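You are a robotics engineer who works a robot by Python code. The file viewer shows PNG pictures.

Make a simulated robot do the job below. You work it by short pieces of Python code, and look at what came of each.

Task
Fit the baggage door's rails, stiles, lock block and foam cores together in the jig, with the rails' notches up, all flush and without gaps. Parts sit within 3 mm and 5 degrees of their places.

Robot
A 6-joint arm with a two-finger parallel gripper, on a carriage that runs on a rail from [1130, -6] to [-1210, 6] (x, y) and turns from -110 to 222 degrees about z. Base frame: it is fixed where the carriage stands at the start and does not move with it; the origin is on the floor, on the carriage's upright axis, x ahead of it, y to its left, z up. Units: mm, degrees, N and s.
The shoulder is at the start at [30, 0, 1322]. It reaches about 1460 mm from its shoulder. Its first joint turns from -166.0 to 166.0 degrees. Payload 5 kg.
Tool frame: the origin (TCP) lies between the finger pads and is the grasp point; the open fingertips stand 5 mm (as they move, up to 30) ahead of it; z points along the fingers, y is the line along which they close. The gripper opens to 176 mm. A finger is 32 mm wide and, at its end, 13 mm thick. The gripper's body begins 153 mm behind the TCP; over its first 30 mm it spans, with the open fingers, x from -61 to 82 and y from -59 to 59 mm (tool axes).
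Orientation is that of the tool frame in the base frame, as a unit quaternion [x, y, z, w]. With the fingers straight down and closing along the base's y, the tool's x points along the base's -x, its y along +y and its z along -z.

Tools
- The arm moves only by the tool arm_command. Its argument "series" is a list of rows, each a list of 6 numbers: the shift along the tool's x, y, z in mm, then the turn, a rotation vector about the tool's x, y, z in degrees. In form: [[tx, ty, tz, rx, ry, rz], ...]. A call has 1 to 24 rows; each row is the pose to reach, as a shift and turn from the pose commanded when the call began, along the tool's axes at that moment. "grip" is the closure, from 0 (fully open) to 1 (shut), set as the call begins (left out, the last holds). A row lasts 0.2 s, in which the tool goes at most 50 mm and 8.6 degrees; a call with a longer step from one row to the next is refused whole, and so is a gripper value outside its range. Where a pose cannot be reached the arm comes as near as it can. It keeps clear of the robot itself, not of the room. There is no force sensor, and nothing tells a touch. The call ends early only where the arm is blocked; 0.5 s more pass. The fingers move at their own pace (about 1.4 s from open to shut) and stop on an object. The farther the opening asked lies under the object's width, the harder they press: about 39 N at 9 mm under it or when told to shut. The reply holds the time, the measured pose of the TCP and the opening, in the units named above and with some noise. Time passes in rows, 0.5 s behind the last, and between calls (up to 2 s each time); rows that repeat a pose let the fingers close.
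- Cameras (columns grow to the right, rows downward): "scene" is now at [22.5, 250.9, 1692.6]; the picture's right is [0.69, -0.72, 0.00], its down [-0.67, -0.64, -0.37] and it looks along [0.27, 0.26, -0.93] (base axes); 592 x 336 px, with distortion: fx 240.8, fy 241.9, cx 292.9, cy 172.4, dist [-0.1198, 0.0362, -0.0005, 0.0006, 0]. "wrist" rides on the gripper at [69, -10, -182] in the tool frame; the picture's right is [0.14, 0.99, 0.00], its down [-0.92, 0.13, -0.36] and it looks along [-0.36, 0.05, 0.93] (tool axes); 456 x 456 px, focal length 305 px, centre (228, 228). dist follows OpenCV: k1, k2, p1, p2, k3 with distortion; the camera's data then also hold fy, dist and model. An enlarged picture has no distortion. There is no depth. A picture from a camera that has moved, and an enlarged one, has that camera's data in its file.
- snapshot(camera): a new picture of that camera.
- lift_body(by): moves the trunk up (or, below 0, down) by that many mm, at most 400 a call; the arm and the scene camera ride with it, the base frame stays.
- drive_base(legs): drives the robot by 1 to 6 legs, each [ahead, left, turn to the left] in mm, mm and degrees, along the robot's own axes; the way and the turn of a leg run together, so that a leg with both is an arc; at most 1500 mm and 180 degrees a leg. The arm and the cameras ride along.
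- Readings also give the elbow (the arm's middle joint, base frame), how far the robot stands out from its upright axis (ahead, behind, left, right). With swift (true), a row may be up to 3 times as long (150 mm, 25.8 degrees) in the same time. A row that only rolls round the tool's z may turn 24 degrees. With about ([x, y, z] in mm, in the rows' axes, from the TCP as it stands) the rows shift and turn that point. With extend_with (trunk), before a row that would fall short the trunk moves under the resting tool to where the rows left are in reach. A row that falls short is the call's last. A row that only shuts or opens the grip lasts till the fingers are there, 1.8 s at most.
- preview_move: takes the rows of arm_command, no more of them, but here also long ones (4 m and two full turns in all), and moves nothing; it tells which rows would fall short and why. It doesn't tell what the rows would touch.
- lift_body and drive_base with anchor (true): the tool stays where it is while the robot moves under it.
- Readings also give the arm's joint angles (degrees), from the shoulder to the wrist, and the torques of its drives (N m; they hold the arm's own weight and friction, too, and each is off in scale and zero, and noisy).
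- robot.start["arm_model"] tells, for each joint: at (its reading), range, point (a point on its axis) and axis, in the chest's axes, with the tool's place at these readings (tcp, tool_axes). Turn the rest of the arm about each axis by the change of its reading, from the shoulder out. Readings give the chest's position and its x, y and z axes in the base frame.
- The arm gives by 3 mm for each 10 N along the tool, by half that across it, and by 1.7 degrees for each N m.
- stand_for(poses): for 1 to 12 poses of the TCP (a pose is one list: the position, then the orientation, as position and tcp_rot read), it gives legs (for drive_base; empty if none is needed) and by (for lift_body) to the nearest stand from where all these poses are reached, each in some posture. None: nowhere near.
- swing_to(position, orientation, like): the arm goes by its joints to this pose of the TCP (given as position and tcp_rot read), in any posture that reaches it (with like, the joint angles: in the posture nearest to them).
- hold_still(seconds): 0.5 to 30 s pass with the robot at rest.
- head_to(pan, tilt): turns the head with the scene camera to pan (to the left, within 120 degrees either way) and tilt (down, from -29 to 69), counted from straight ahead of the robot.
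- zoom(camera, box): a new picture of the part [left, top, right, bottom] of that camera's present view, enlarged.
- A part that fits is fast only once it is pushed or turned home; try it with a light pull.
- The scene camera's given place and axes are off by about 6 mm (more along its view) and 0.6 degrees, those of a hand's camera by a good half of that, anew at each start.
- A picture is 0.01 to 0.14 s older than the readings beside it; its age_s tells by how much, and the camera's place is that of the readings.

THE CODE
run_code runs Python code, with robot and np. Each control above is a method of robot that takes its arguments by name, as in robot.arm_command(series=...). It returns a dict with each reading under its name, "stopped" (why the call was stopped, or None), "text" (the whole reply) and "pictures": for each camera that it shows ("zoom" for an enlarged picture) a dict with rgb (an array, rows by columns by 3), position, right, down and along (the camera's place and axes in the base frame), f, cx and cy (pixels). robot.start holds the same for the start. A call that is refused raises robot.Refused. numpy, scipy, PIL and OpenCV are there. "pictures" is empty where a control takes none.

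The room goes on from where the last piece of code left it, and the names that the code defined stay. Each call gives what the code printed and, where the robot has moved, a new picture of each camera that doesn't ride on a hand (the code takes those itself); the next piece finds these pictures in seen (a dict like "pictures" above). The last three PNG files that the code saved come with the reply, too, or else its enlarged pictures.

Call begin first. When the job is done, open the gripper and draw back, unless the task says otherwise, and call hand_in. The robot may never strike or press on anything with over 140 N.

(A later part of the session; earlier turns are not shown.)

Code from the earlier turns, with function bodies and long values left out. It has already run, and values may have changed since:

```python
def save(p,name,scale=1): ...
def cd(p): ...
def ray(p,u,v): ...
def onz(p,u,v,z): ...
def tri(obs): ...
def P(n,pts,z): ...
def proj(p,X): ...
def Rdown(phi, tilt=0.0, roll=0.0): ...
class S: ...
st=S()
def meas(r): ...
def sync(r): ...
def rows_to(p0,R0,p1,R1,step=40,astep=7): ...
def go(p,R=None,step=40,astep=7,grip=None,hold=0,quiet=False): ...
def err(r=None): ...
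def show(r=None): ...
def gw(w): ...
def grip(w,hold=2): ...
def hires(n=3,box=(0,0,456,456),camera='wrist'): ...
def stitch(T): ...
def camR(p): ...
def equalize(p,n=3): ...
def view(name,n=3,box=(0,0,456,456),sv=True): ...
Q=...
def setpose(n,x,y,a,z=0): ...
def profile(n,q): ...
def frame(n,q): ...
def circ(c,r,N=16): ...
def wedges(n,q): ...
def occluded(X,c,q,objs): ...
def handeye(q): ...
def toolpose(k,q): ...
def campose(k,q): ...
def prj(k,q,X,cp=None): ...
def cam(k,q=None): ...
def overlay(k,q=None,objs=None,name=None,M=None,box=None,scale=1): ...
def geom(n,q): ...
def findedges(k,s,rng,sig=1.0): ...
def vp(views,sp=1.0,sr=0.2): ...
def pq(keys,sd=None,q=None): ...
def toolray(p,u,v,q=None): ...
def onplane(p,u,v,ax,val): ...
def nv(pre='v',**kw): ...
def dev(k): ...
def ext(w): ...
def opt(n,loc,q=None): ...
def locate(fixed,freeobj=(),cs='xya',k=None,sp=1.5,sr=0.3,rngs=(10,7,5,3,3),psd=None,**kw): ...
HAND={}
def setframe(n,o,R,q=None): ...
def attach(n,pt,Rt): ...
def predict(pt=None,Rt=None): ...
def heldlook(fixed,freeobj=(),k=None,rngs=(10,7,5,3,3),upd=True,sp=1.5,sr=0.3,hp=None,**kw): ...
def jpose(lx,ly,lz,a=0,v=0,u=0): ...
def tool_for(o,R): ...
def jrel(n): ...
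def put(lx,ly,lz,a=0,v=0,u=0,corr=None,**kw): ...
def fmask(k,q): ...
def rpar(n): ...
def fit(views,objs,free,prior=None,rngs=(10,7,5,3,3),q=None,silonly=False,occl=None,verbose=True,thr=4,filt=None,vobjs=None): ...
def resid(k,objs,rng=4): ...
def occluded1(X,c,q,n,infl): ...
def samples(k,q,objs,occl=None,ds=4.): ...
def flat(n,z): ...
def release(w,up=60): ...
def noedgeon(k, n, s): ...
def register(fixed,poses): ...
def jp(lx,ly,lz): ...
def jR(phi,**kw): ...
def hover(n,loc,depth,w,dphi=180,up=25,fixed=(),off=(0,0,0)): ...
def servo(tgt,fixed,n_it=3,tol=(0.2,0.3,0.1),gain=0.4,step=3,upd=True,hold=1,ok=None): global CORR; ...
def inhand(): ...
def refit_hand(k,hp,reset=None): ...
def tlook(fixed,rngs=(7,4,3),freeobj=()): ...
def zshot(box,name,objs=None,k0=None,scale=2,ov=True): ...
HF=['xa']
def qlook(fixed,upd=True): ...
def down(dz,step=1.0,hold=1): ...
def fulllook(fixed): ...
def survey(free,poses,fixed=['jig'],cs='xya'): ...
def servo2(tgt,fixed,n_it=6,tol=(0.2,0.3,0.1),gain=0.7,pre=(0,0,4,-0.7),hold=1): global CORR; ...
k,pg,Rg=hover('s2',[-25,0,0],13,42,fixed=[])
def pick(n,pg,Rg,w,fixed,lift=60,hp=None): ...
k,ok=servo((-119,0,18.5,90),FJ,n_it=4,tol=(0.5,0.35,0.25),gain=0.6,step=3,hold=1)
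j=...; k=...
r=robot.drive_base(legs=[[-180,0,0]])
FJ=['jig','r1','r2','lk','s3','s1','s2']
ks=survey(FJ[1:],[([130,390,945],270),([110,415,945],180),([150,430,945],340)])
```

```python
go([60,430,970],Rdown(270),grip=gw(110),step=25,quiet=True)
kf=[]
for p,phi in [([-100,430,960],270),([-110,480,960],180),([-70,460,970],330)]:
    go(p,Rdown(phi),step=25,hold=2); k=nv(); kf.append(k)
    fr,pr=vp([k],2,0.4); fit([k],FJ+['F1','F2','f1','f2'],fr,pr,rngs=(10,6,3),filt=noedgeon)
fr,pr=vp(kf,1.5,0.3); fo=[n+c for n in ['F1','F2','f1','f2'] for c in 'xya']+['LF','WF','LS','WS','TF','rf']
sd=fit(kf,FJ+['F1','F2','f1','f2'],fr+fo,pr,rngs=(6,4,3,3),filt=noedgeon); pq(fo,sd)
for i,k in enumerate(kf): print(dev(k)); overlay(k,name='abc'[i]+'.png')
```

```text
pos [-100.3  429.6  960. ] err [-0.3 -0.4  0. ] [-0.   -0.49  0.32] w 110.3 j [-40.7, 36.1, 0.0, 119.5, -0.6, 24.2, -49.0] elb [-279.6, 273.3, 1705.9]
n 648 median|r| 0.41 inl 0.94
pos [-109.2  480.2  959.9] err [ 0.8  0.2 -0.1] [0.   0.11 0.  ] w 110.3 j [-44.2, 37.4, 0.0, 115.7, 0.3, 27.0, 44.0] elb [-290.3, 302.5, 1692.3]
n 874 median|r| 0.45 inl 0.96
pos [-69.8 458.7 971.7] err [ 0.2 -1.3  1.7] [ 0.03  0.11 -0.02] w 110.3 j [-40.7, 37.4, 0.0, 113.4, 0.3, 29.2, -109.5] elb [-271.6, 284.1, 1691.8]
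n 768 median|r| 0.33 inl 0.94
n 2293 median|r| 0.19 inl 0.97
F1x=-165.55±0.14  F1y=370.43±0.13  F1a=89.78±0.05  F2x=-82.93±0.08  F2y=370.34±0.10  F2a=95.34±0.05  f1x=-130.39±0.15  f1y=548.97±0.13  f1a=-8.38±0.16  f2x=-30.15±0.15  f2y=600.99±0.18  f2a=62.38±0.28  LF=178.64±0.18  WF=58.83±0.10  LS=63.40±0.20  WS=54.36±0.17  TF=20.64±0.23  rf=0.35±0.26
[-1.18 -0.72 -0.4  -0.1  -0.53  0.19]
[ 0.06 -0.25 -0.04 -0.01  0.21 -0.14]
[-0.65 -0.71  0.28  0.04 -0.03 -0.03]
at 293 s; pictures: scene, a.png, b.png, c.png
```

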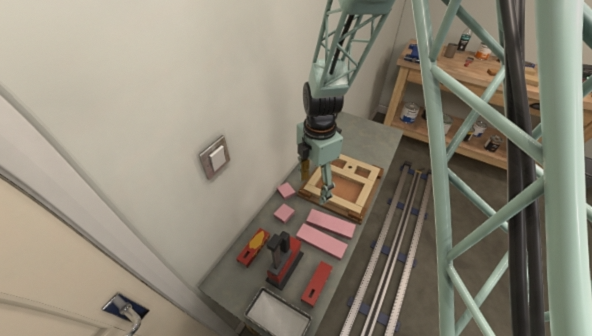

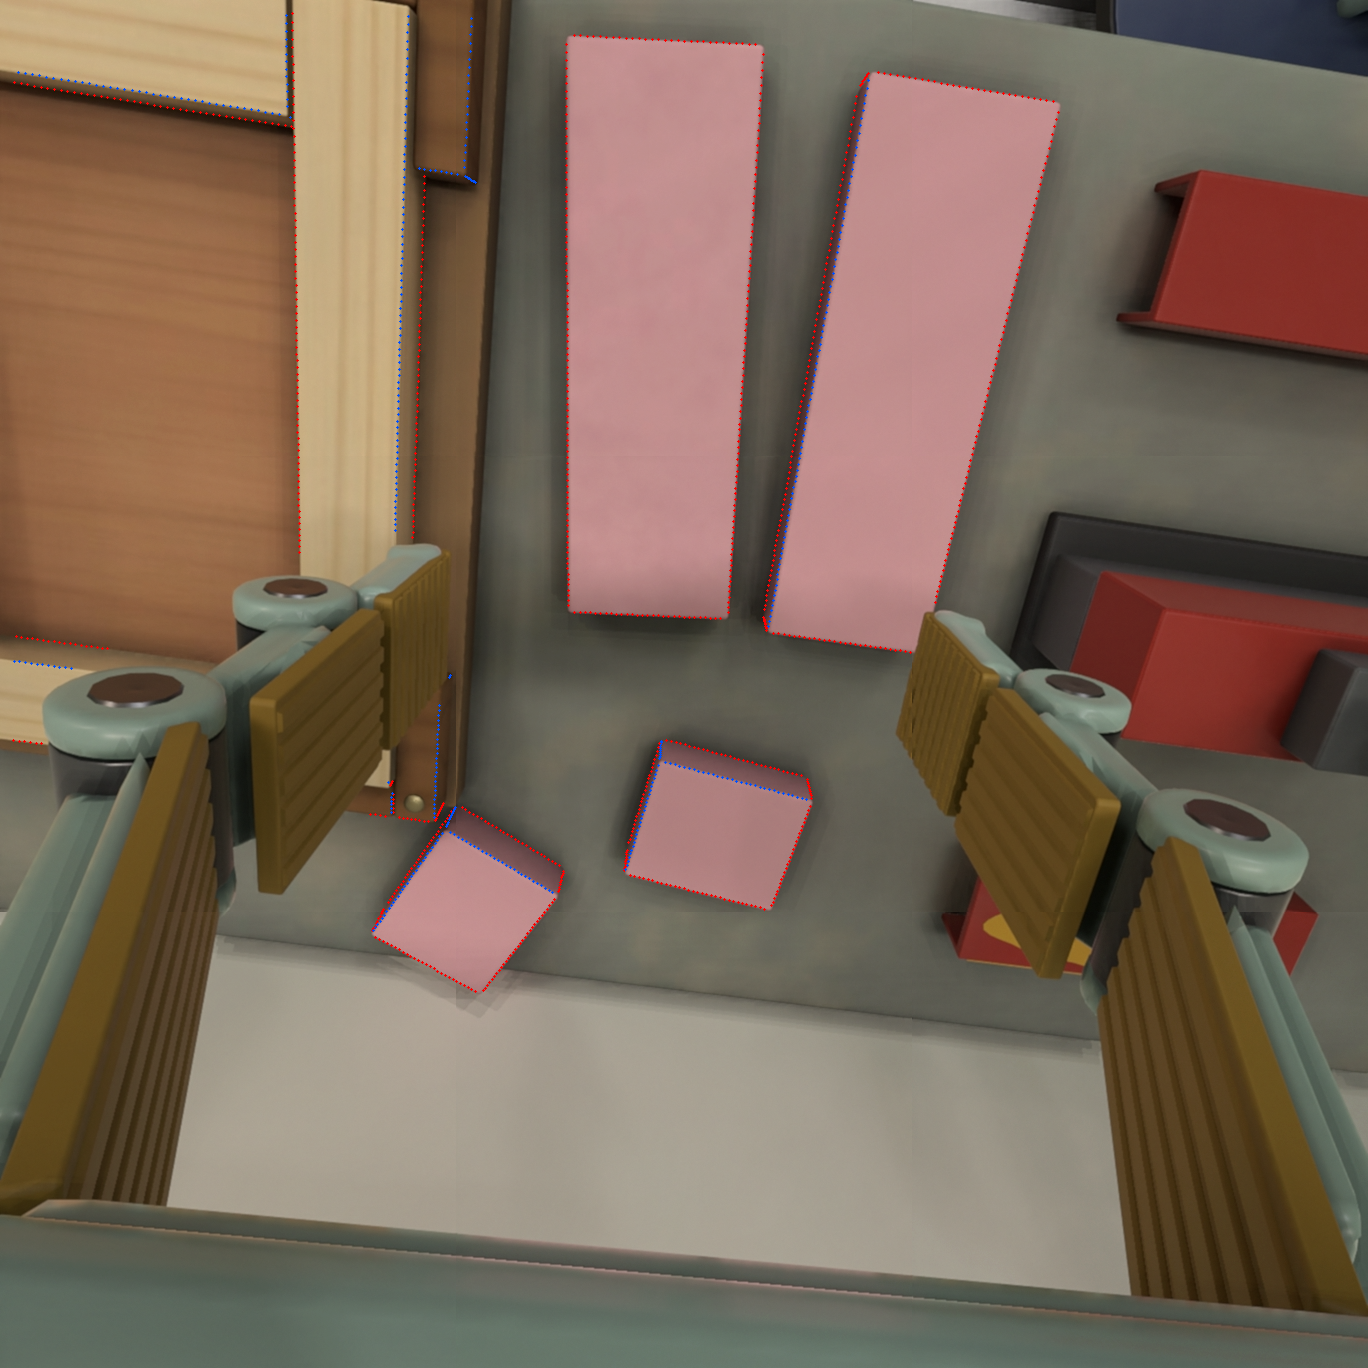

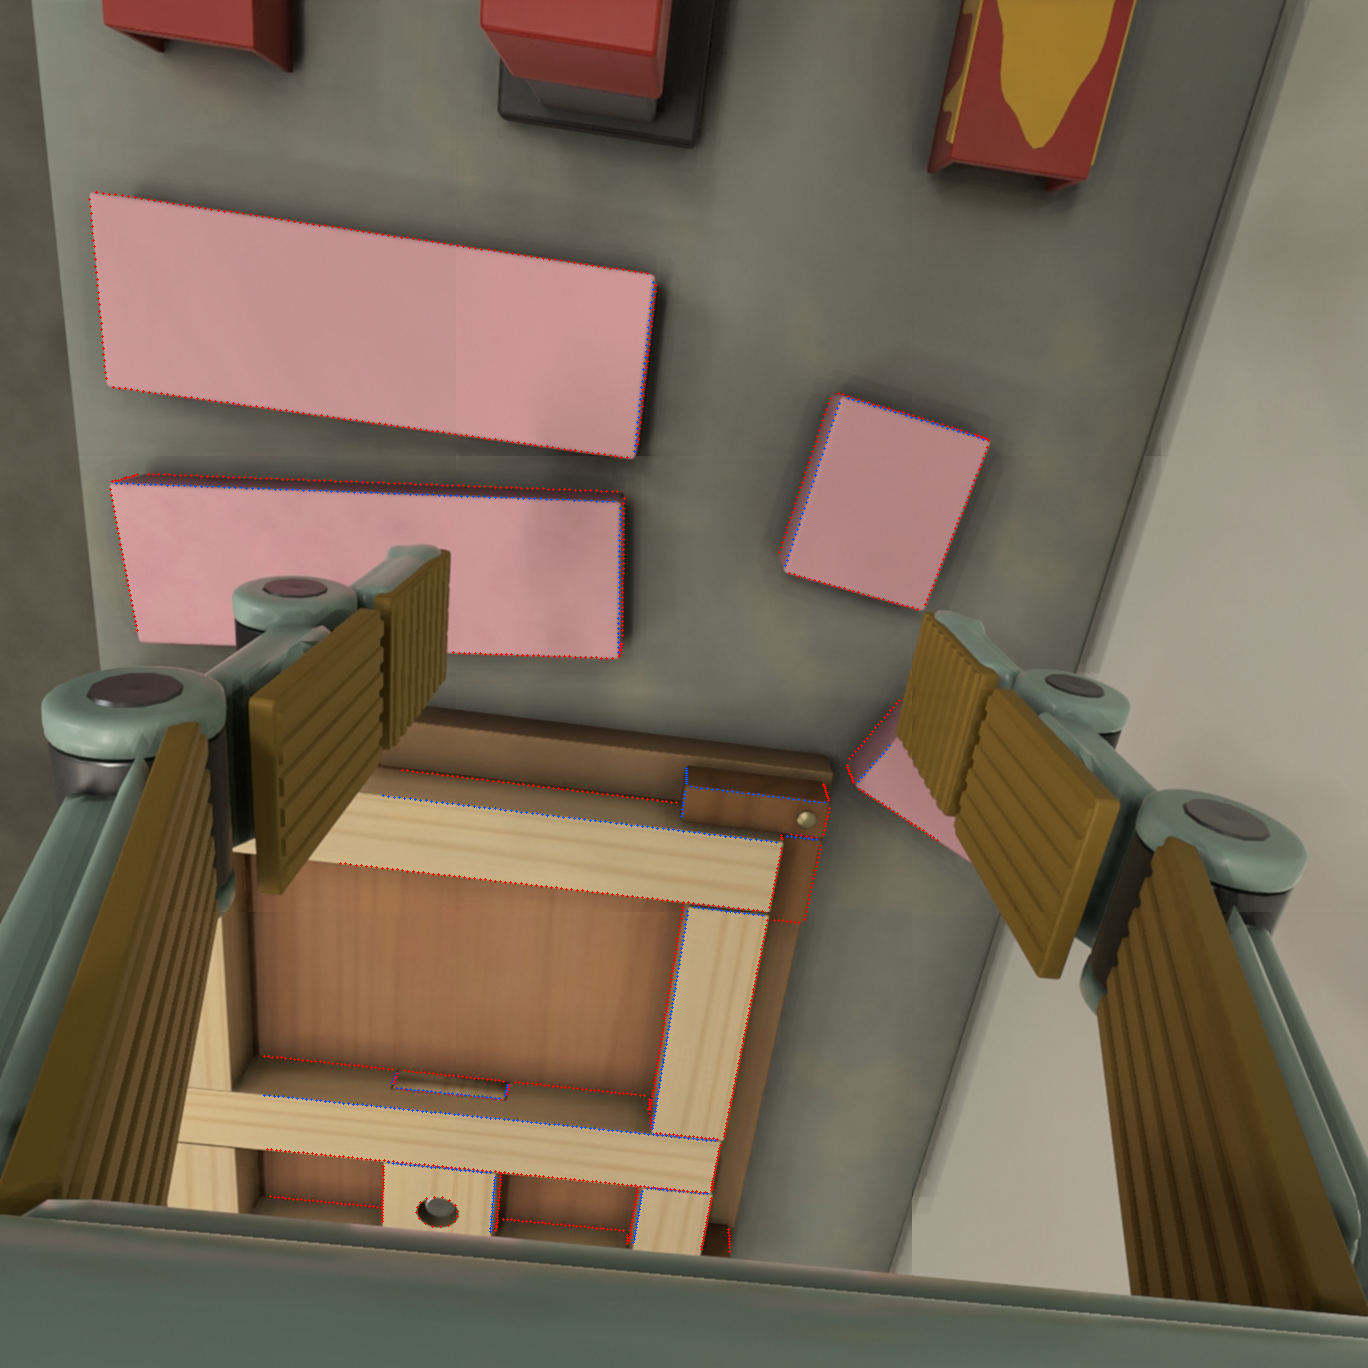

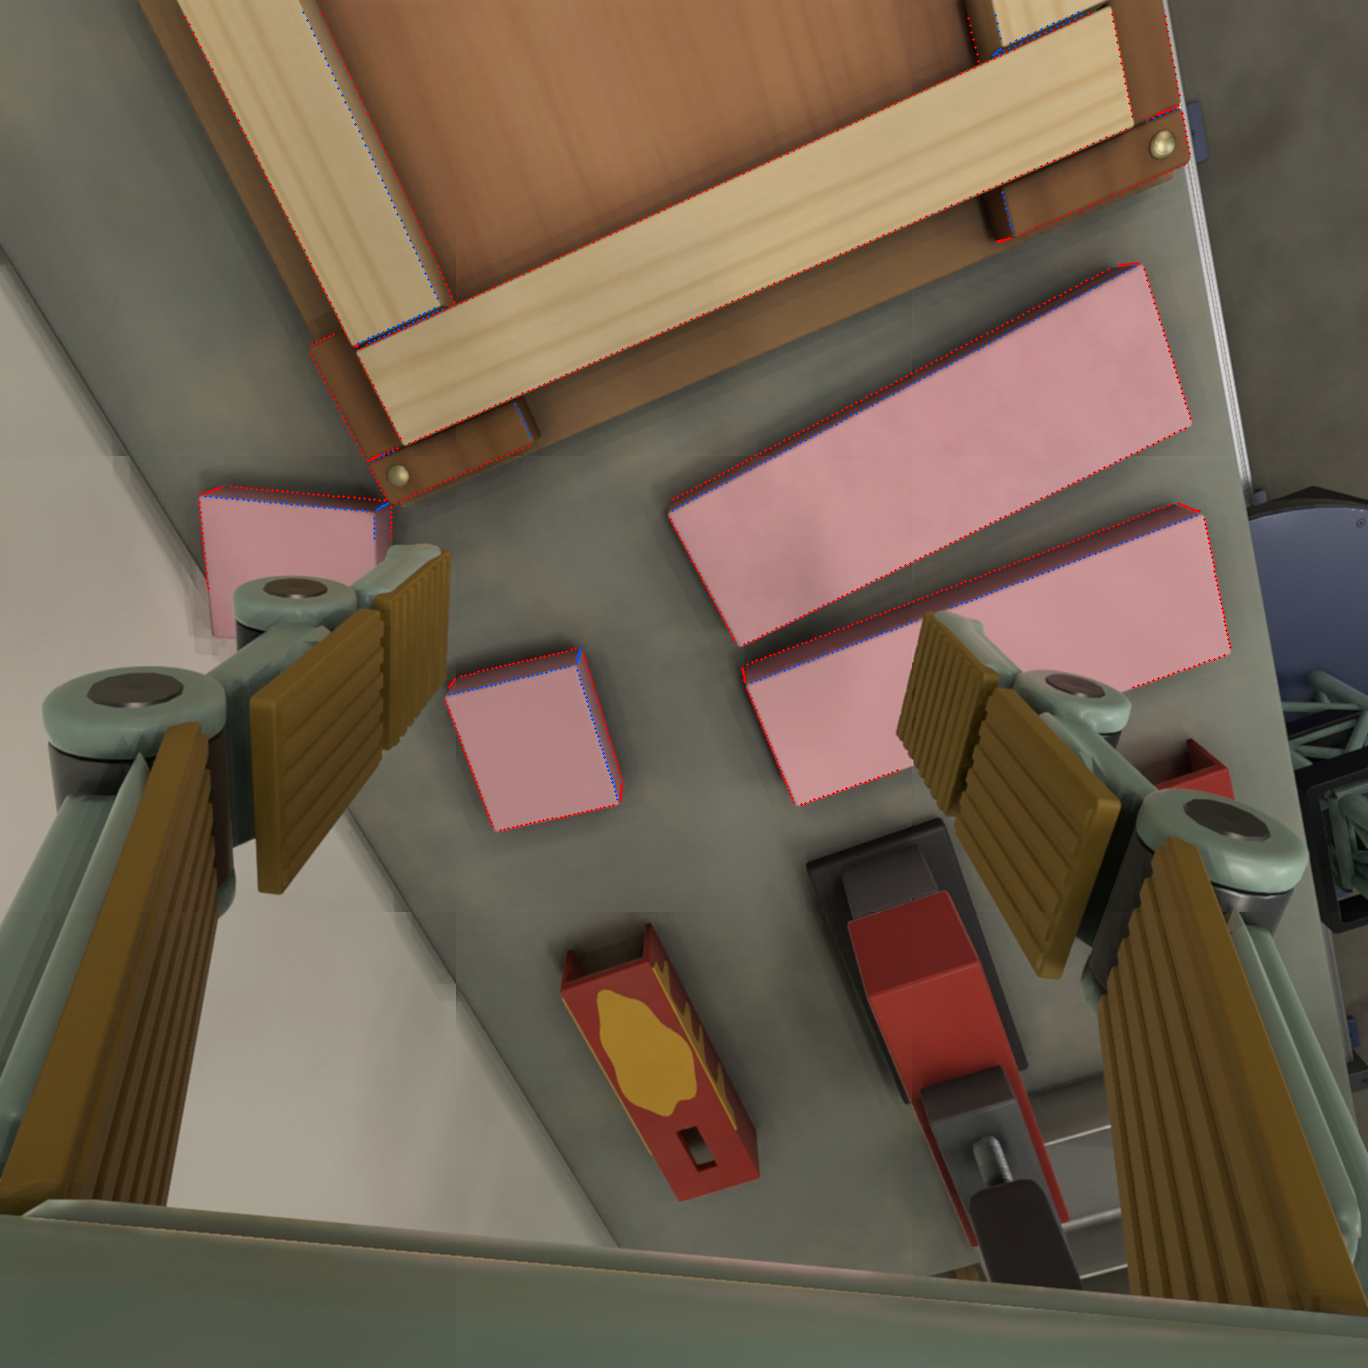

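```python
Q['rf']=0.5; Q['WF']=58.9; Q['TF']=20.8
go([-70,400,960],Rdown(280),grip=gw(66),step=25,quiet=True)
k,pg,Rg=hover('F2',[0,0,0],7,66,up=20,fixed=FJ+['F1','f1'])
overlay(k,name='a.png')
k=pick('F2',pg,Rg,54.5,FJ+['F1','f1'],lift=75)
overlay(k,name='b.png')
```

```text
pos [-82.5 370.5 862.1] err [0.43 0.16 0.17] [-0.08  0.08  0.17] w 65.5 j [-35.4, 43.7, 0.0, 123.0, -0.2, 13.4, -59.9] elb [-205.1, 280.4, 1642.0]
n 499 median|r| 0.24 inl 0.93
v106 dev [-0.56 -0.97 -0.38 -0.24  0.03  0.12]
F2x=-82.91±0.07  F2y=370.30±0.08  F2a=95.32±0.05
pos [-81.8 371.7 842.5] err [0.55 0.43 0.19] [0.  0.  0.2] w 65.5 j [-35.5, 45.5, 0.0, 122.7, -0.2, 11.8, -59.8] elb [-193.2, 291.0, 1625.3]
n 463 median|r| 0.23 inl 0.93
v107 dev [-0.31 -0.14 -0.33 -0.21 -0.03  0.15]
tip depth 6.704505171383403
at grasp (array([ 0.64,  0.33, 42.82]), array([-0.15, -0.22,  0.01]))
pos [-81.8 371.7 842.1] err [ 0.55  0.43 -0.21] [0.  0.  0.2] w 59.0 j [-35.5, 45.6, 0.0, 122.8, -0.2, 11.7, -59.8] elb [-193.2, 291.0, 1625.3]
pos [-82.  371.5 918.5] err [0.35 0.23 1.19] [0.  0.  0.2] w 58.7 j [-35.4, 38.8, 0.0, 122.6, -0.1, 18.7, -59.9] elb [-237.6, 260.6, 1682.2]
n 376 median|r| 0.22 inl 0.95
n 95 median|r| 0.19 inl 1.00
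v108 dev [-0.07 -0.09 -0.62 -0.2   0.04  0.16]
F2x=-82.39±0.09  F2y=370.47±0.06  F2z=74.74±0.17  F2a=95.38±0.05  F2v=-0.06±0.15  F2u=0.04±0.26
  in hand [ 0.56 -0.01 42.78] [-0.1  -0.26 -0.02]
at 303 s; pictures: scene, a.png, b.png
```

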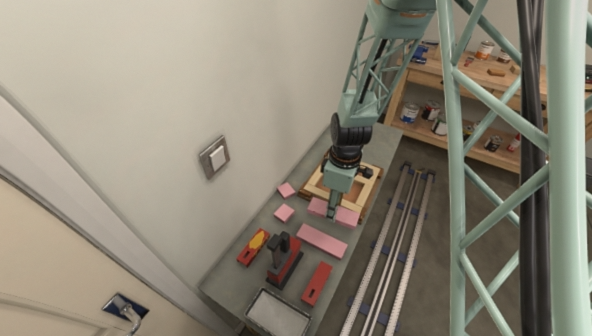

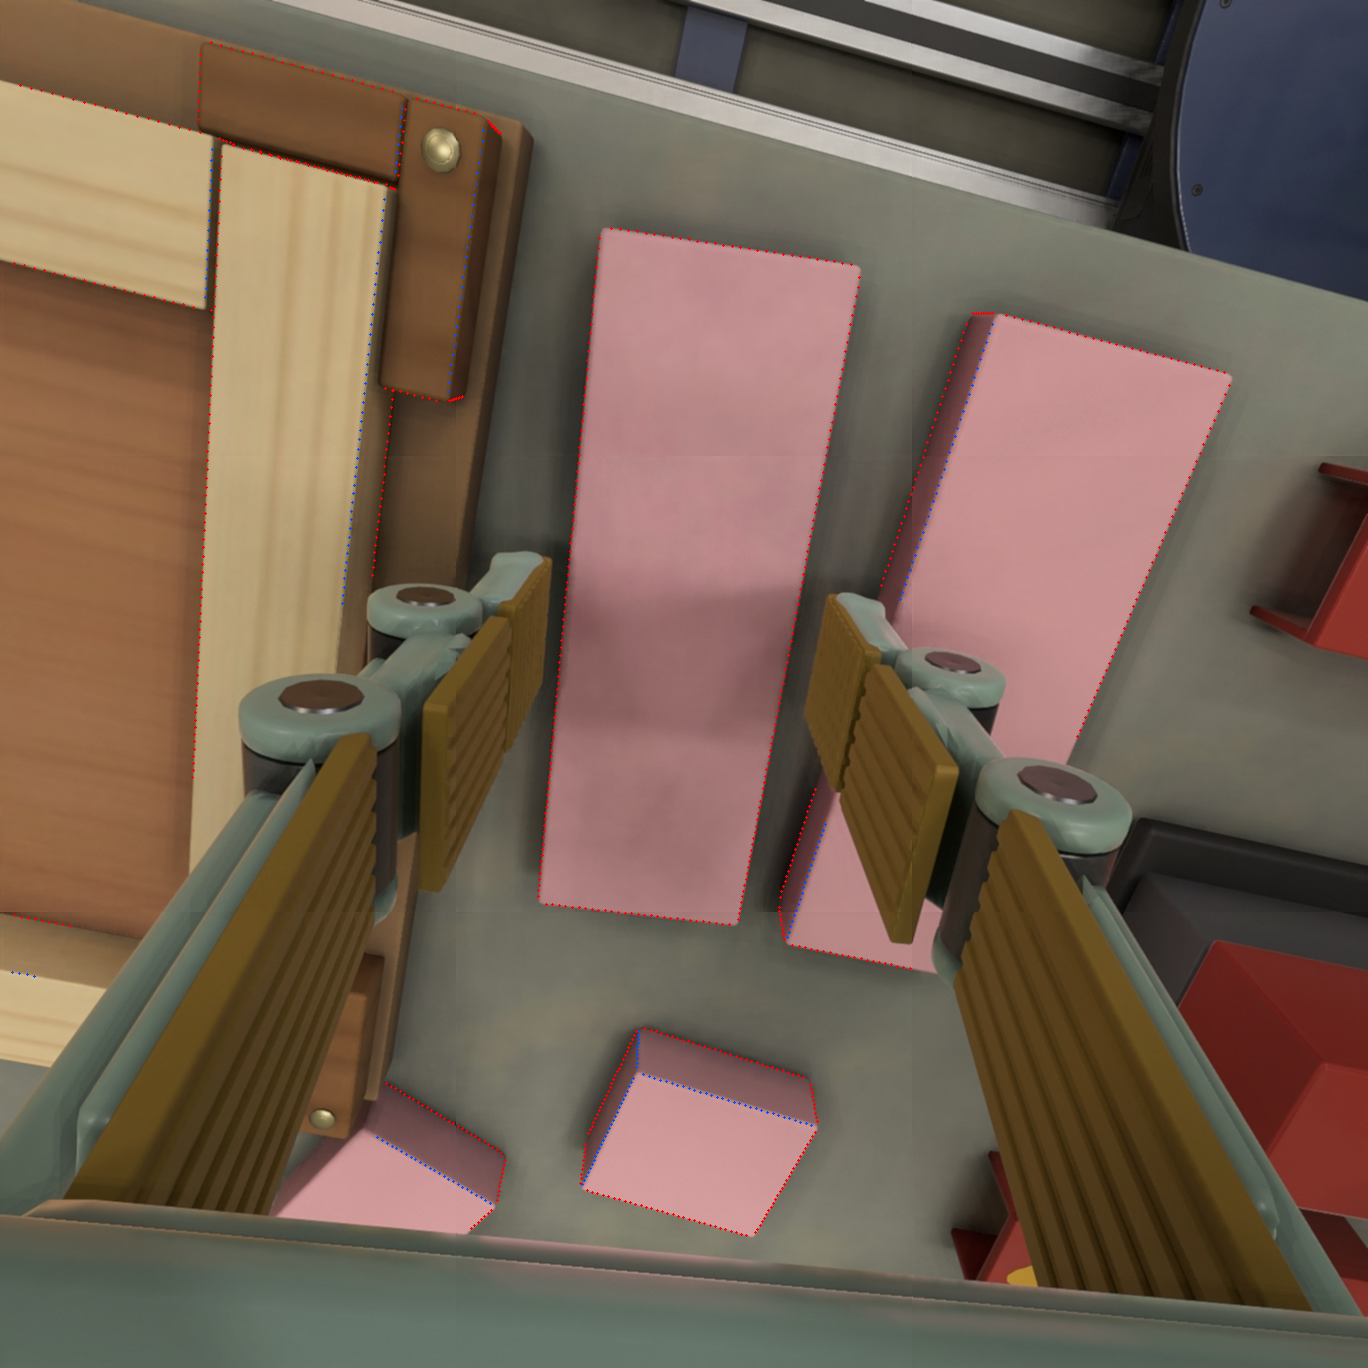

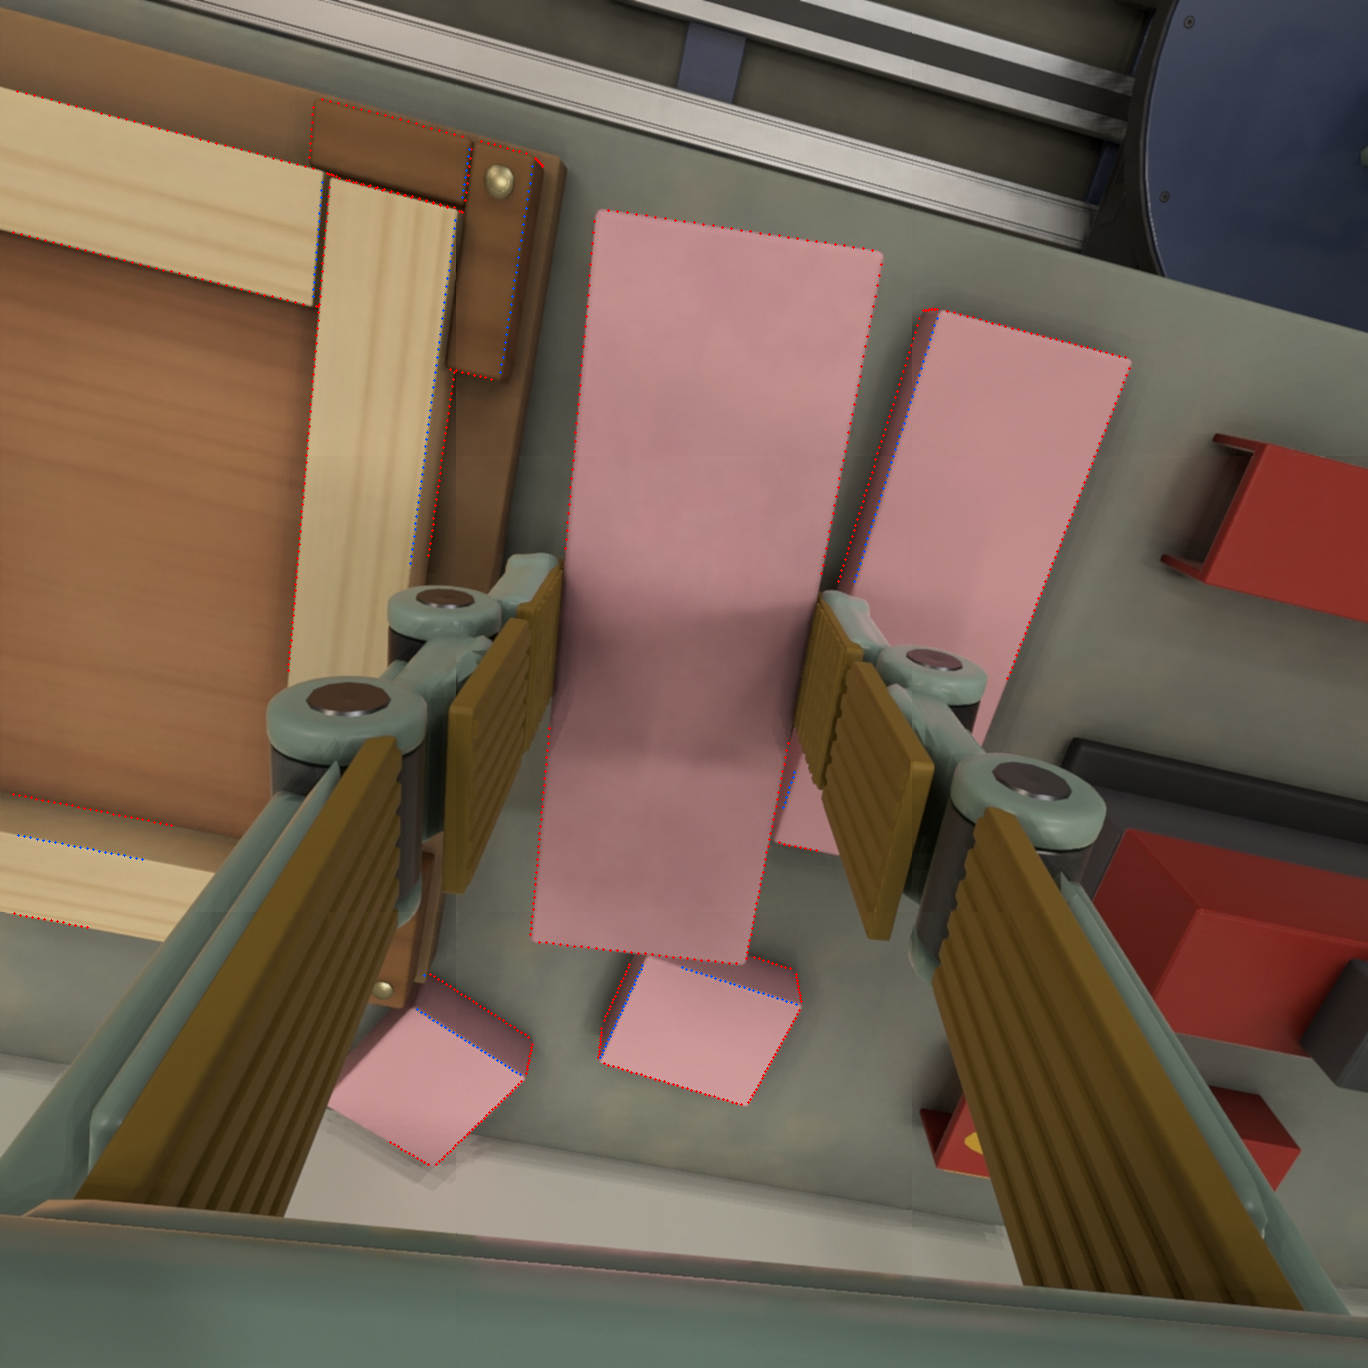

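```python
HF[0]='xya'
CORR=np.array([-0.2,-0.3,-0.4,-0.1,0.0,0.1])
put(-16,0.05,50,90,step=20,quiet=True)
k,ok=servo((-16,0.05,25,90),FJ,n_it=4,tol=(0.7,0.4,0.25),gain=0.6,step=8,hold=1)
print(inhand())
put(-16,0.05,18,90,step=2,hold=1,quiet=True)
k=fulllook(FJ); j=jrel('F2')
if j[2]<19.5 and abs(j[4])<1:
    put(-15.5,0.05,10,90,step=2,quiet=True)
    put(-13.1,0.05,9.6,90,step=0.8,hold=1,quiet=True)
    k=fulllook(FJ)
overlay(k)
```

```text
v109 rel [-16.66   0.42  25.19  90.18  -0.1   -0.03] err [-0.66  0.37  0.19  0.18 -0.1  -0.03] corr [-0.2 -0.3  0.1]
(array([ 0.58, -0.04, 42.78]), array([-0.15, -0.26, -0.02]))
v110 dev [-0.39 -0.22  0.14 -0.05  0.06  0.27] pred [-16.24   0.17  18.54  90.17  -0.05   0.06] fit [-16.24   0.14  18.66  90.18   0.13   0.06] tq [1.33, -65.73, 0.07, -14.75, -0.13, 0.0, 0.23]
v111 dev [-0.44  0.19 -0.17 -0.03 -0.03  0.26] pred [-13.31   0.59   9.83  90.16  -0.07  -0.03] fit [-13.36   0.49   9.82  90.16  -0.01  -0.03] tq [0.97, -66.76, -0.7, -14.78, -0.07, 0.06, 0.21]
at 310 s; pictures: scene, o_v111.png
```

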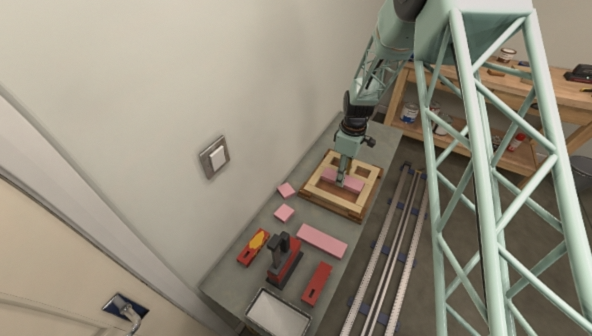

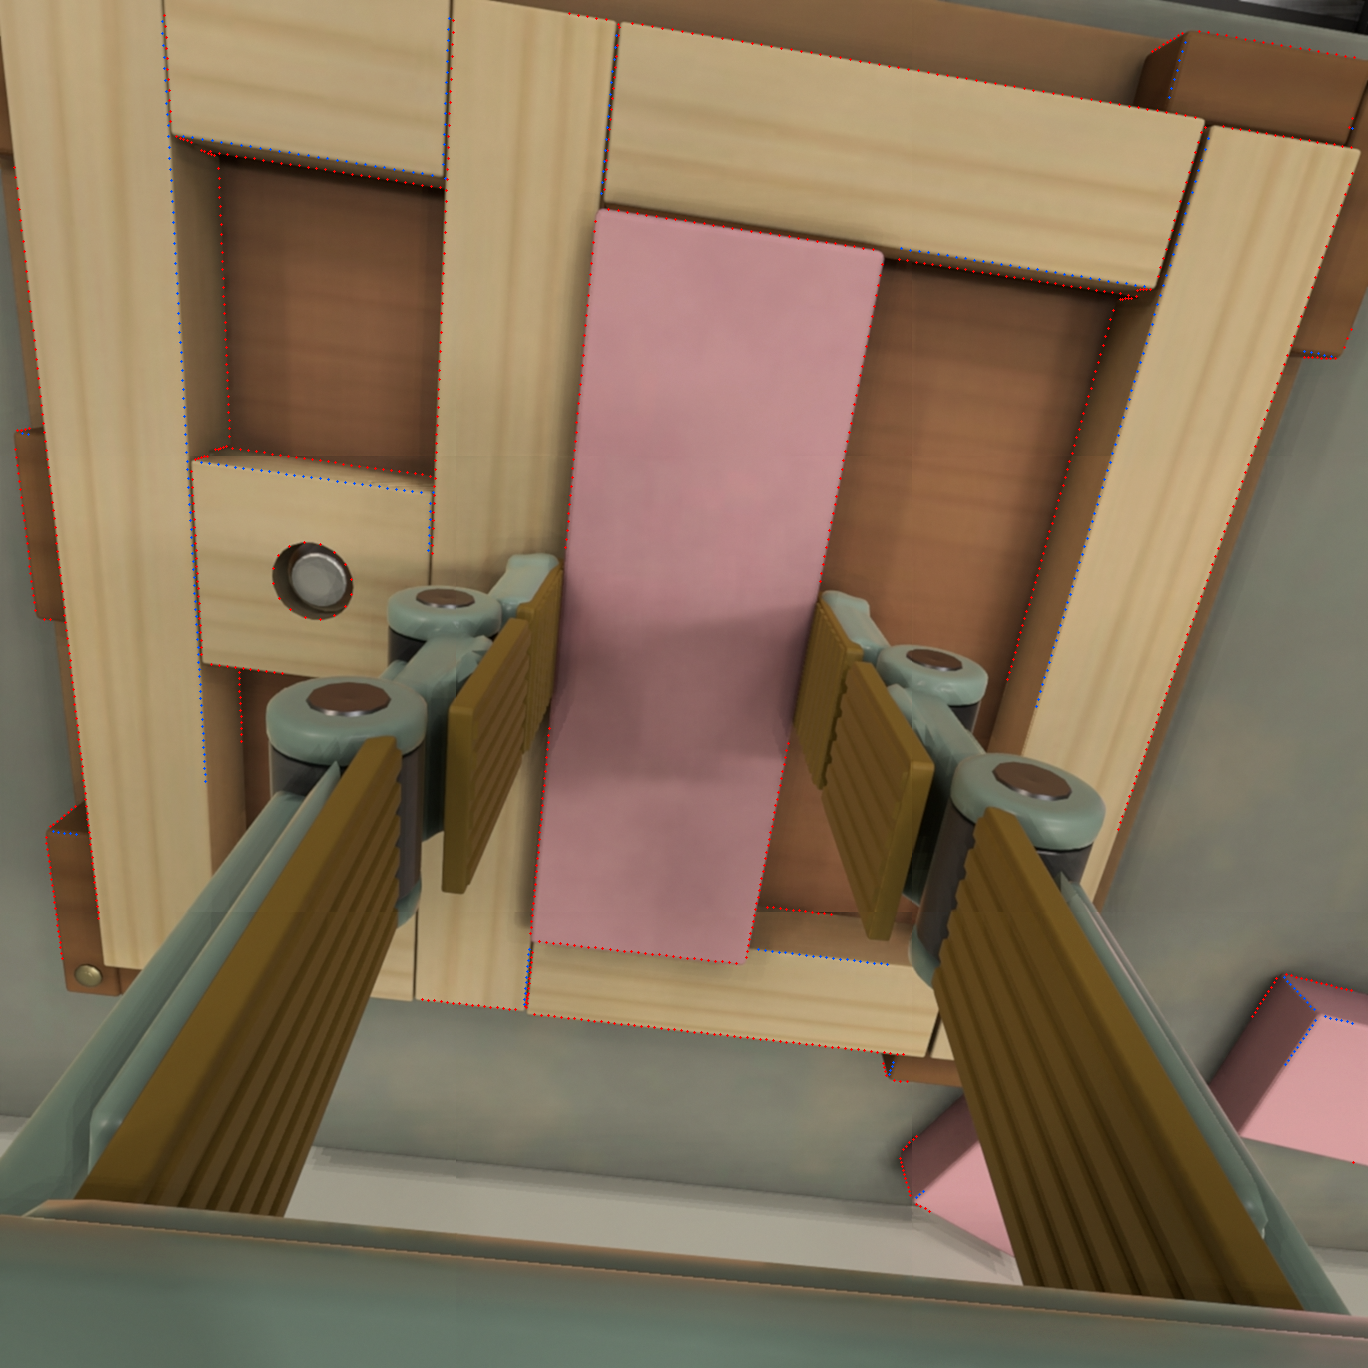

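```python
put(-13.3,-0.2,8.6,90,step=0.8,hold=1,quiet=True)
release(66,50); flat('F2',Q['jz']-Q['z0']+0.35)
k=locate(FJ,['F2'],cs='xyazvu',filt=noedgeon,psd=dict(z=2,v=1,u=1)); print(jrel('F2'))
overlay(k)
```

```text
pos [120.  410.6 873. ] err [1.28 0.48 1.55] [ 0.16 -0.02  0.2 ] w 65.8 j [-29.5, 51.1, 0.0, 96.2, -0.1, 32.8, -60.4] elb [-132.0, 266.6, 1577.8]
n 692 median|r| 0.16 inl 0.94
v112 dev [-0.2  -0.31 -0.1   0.05 -0.22  0.27]
F2x=118.48±5.00  F2y=408.78±0.16  F2a=89.63±0.30  F2z=20.96±1.07  F2v=-0.04±0.85  F2u=-0.07±0.69
[-13.36  -0.46   0.46  89.88  -0.04  -0.07]
at 314 s; pictures: scene, o_v112.png
```

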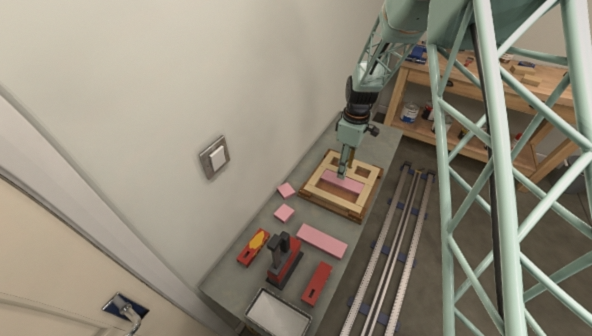

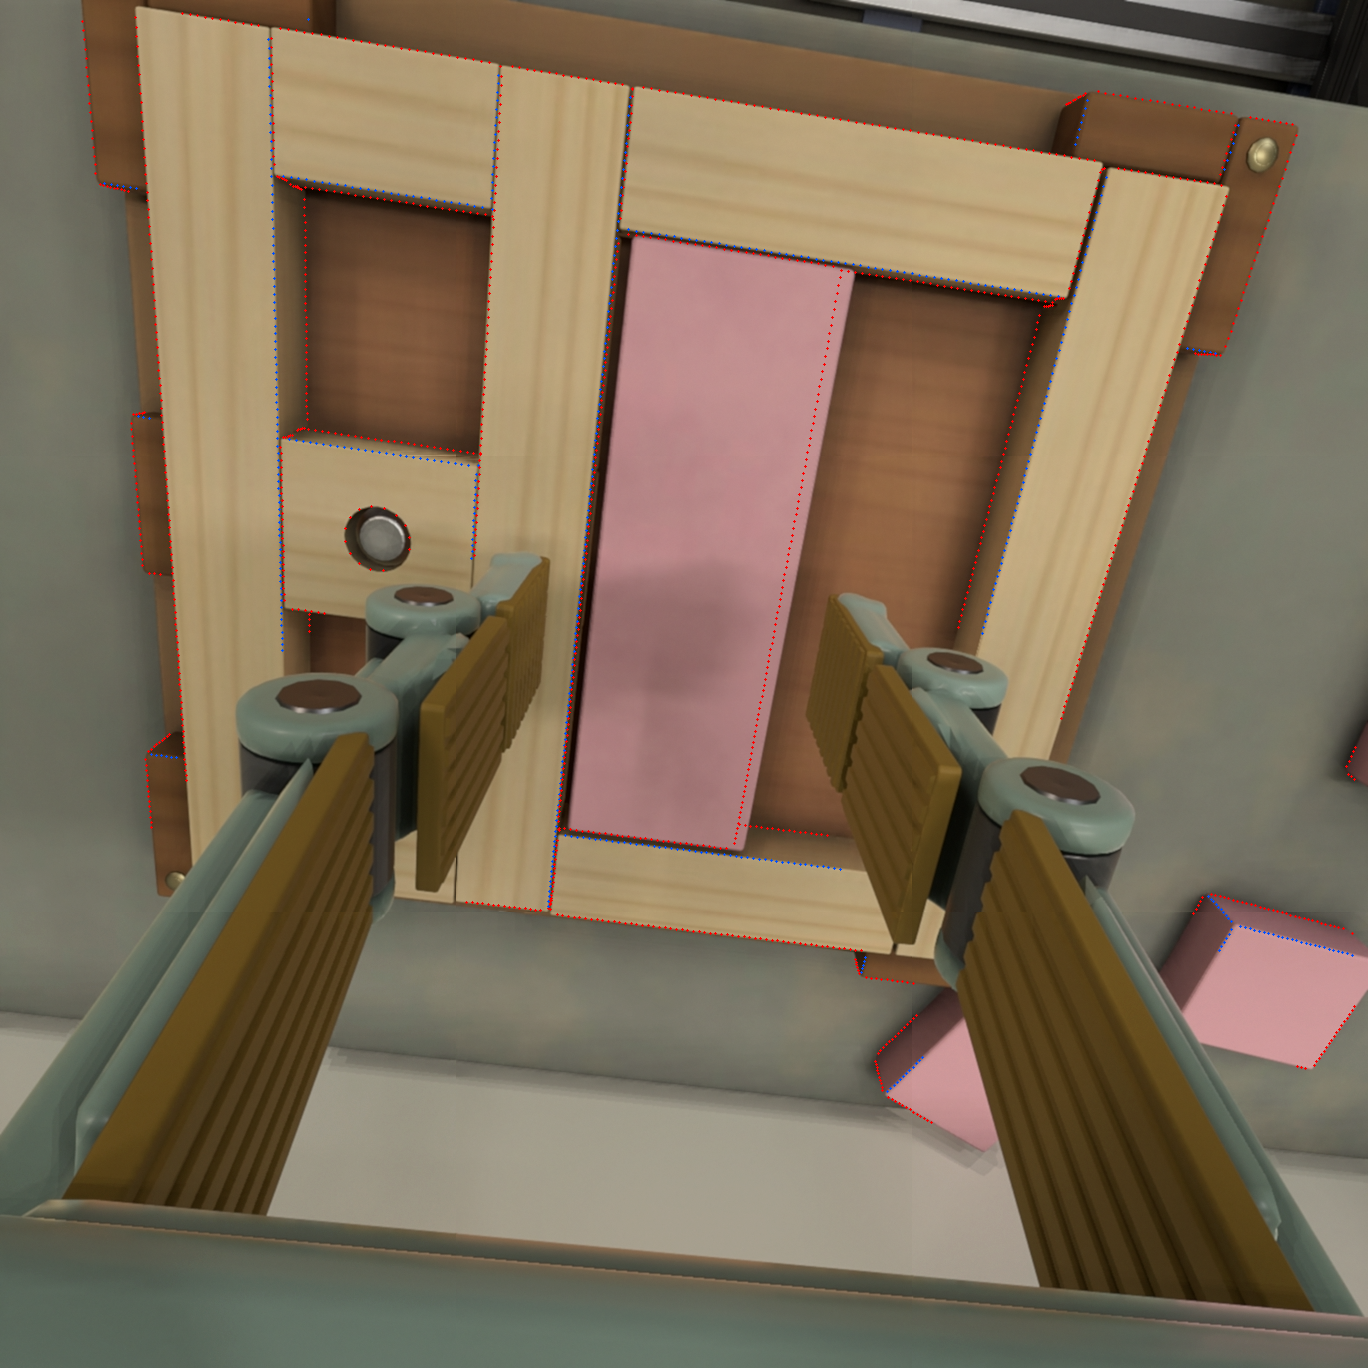

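```python
Q['F2x']-=3; flat('F2',Q['jz']-Q['z0']+0.35)
locate(FJ,['F2'],k='v112',filt=noedgeon); print(jrel('F2'))
go(jp(-72,0,29.3+50),jR(180),grip=gw(6),step=20,hold=2,quiet=True)
go(jp(-72,0,29.3+11),step=10,hold=1,quiet=True)
go(jp(-63.5,0,29.3+11),step=3,hold=1,quiet=True)
k=locate(FJ,['F2'],filt=noedgeon); print(jrel('F2'))
d=dev(k)
go(jp(-58.4,0,29.3+11)-[d[0],0,0],step=1,hold=2,quiet=True)
Q['F2x']+=2
k=locate(FJ,['F2'],filt=noedgeon); print(jrel('F2'))
overlay(k)
```

```text
n 790 median|r| 0.15 inl 0.94
v112 dev [-0.2  -0.3  -0.11  0.04 -0.22  0.27]
F2x=115.10±0.07  F2y=408.81±0.08  F2a=89.57±0.05
[-16.74  -0.45   0.35  89.82   0.     0.  ]
n 557 median|r| 0.21 inl 0.95
v113 dev [-0.47 -0.1  -0.18  0.33  0.08 -0.09]
F2x=115.45±0.17  F2y=408.81±0.10  F2a=89.79±0.15
[-16.39  -0.45   0.35  90.04   0.     0.  ]
n 600 median|r| 0.23 inl 0.94
v114 dev [-0.39 -0.6  -0.31  0.3   0.06 -0.06]
F2x=119.52±0.19  F2y=408.54±0.09  F2a=89.74±0.16
[-12.32  -0.71   0.35  89.98   0.     0.  ]
at 322 s; pictures: scene, o_v114.png
```

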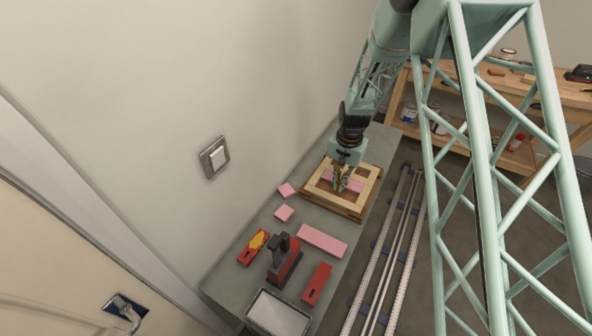

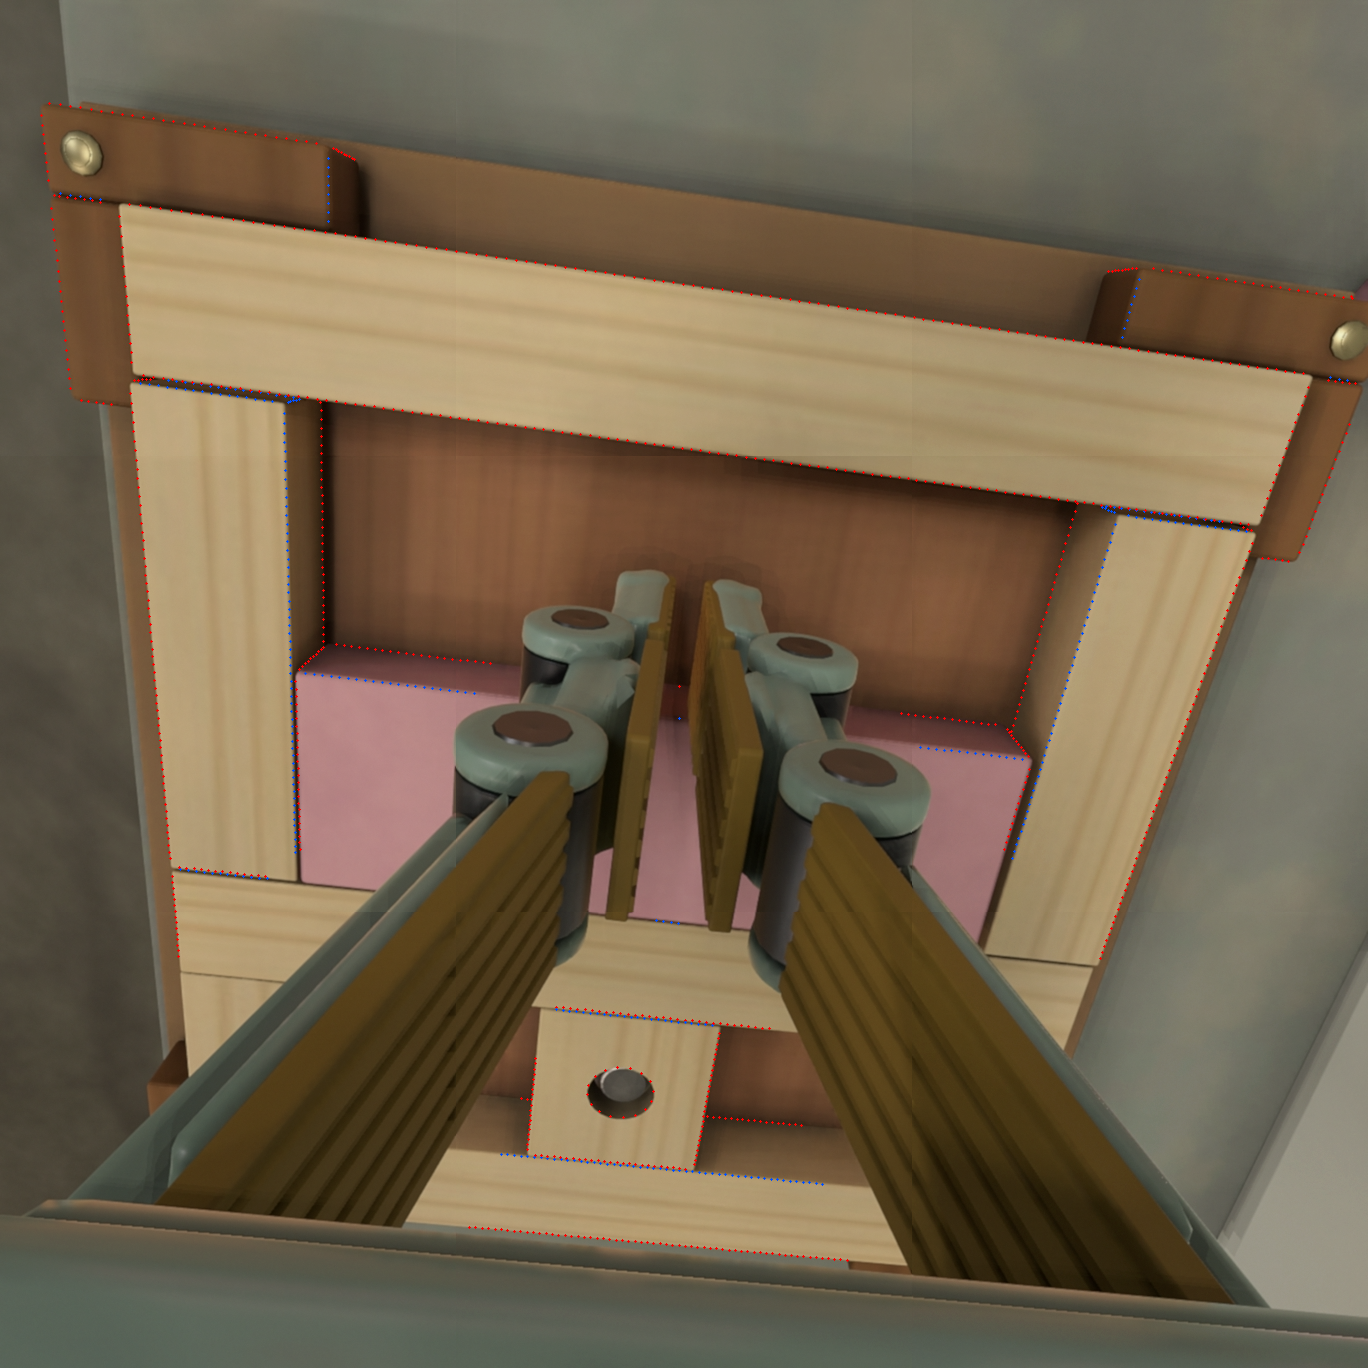

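```python
go(jp(-68,0,29.3+11),step=3,quiet=True)
go(jp(-68,0,29.3+70),step=15,quiet=True)
ks=survey(FJ[1:]+['F2'],[([110,415,945],180),([120,390,945],270)])
FJ2=FJ+['F2']
go([-100,380,940],Rdown(270),grip=gw(66),step=25,quiet=True)
k,pg,Rg=hover('F1',[0,0,0],6.5,66,up=20,fixed=FJ2+['f1','f2'])
overlay(k,name='a.png')
k=pick('F1',pg,Rg,54.5,FJ2+['f1','f2'],lift=80)
overlay(k,name='b.png')
```

```text
n 2217 median|r| 0.20 inl 0.97
r1 [   0.56 -106.55    0.35   -0.04    0.      0.  ]
r2 [  0.31 106.65   0.35   0.01   0.     0.  ]
lk [76.55 -0.37  0.35  0.01  0.    0.  ]
s3 [32.68 -0.34  0.35 90.09  0.    0.  ]
s1 [120.4   -0.34   0.35  89.97   0.     0.  ]
s2 [-120.66    0.41    0.35   90.02    0.      0.  ]
F2 [-13.04  -0.51   0.35  90.02   0.     0.  ]
pos [-164.4  370.5  862.1] err [ 1.15  0.07 -0.33] [-0.   -0.16  0.06] w 65.4 j [-40.2, 41.9, 0.0, 131.3, -0.1, 6.7, -49.4] elb [-242.8, 305.5, 1659.0]
n 270 median|r| 0.14 inl 0.93
v117 dev [-0.31 -1.24 -0.08 -0.12 -0.05 -0.  ]
F1x=-165.49±0.25  F1y=370.23±0.25  F1a=89.76±0.10
pos [-164.9  371.2  843.7] err [ 0.28 -0.27  1.19] [-0.   -0.16  0.07] w 65.4 j [-40.3, 44.0, 0.0, 131.0, -0.3, 4.9, -49.2] elb [-229.8, 315.4, 1640.0]
n 192 median|r| 0.12 inl 0.92
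v118 dev [ 0.5  -0.55 -0.33 -0.13 -0.09  0.01]
tip depth 6.51189223872359
at grasp (array([ 0.6 ,  0.87, 43.01]), array([-0.01, -0.13,  0.09]))
pos [-164.9  371.   843.9] err [ 0.28 -0.47  1.39] [-0.   -0.16  0.07] w 58.8 j [-40.3, 44.0, 0.0, 131.0, -0.5, 4.9, -49.0] elb [-228.7, 314.5, 1642.2]
pos [-165.6  370.7  921.6] err [-0.42 -0.77 -0.91] [-0.   -0.16  0.07] w 58.8 j [-40.3, 36.0, 0.0, 131.0, -0.2, 12.9, -49.3] elb [-277.7, 272.9, 1704.2]
n 253 median|r| 0.19 inl 0.95
n 95 median|r| 0.16 inl 1.00
v119 dev [-0.9  -0.94 -0.4  -0.06 -0.07  0.01]
F1x=-165.99±0.09  F1y=369.70±0.06  F1z=79.73±0.17  F1a=89.85±0.04  F1v=-0.25±0.15  F1u=-0.04±0.27
  in hand [ 0.78 -0.04 43.22] [ 0.08 -0.31  0.03]
at 339 s; pictures: scene, a.png, b.png
```

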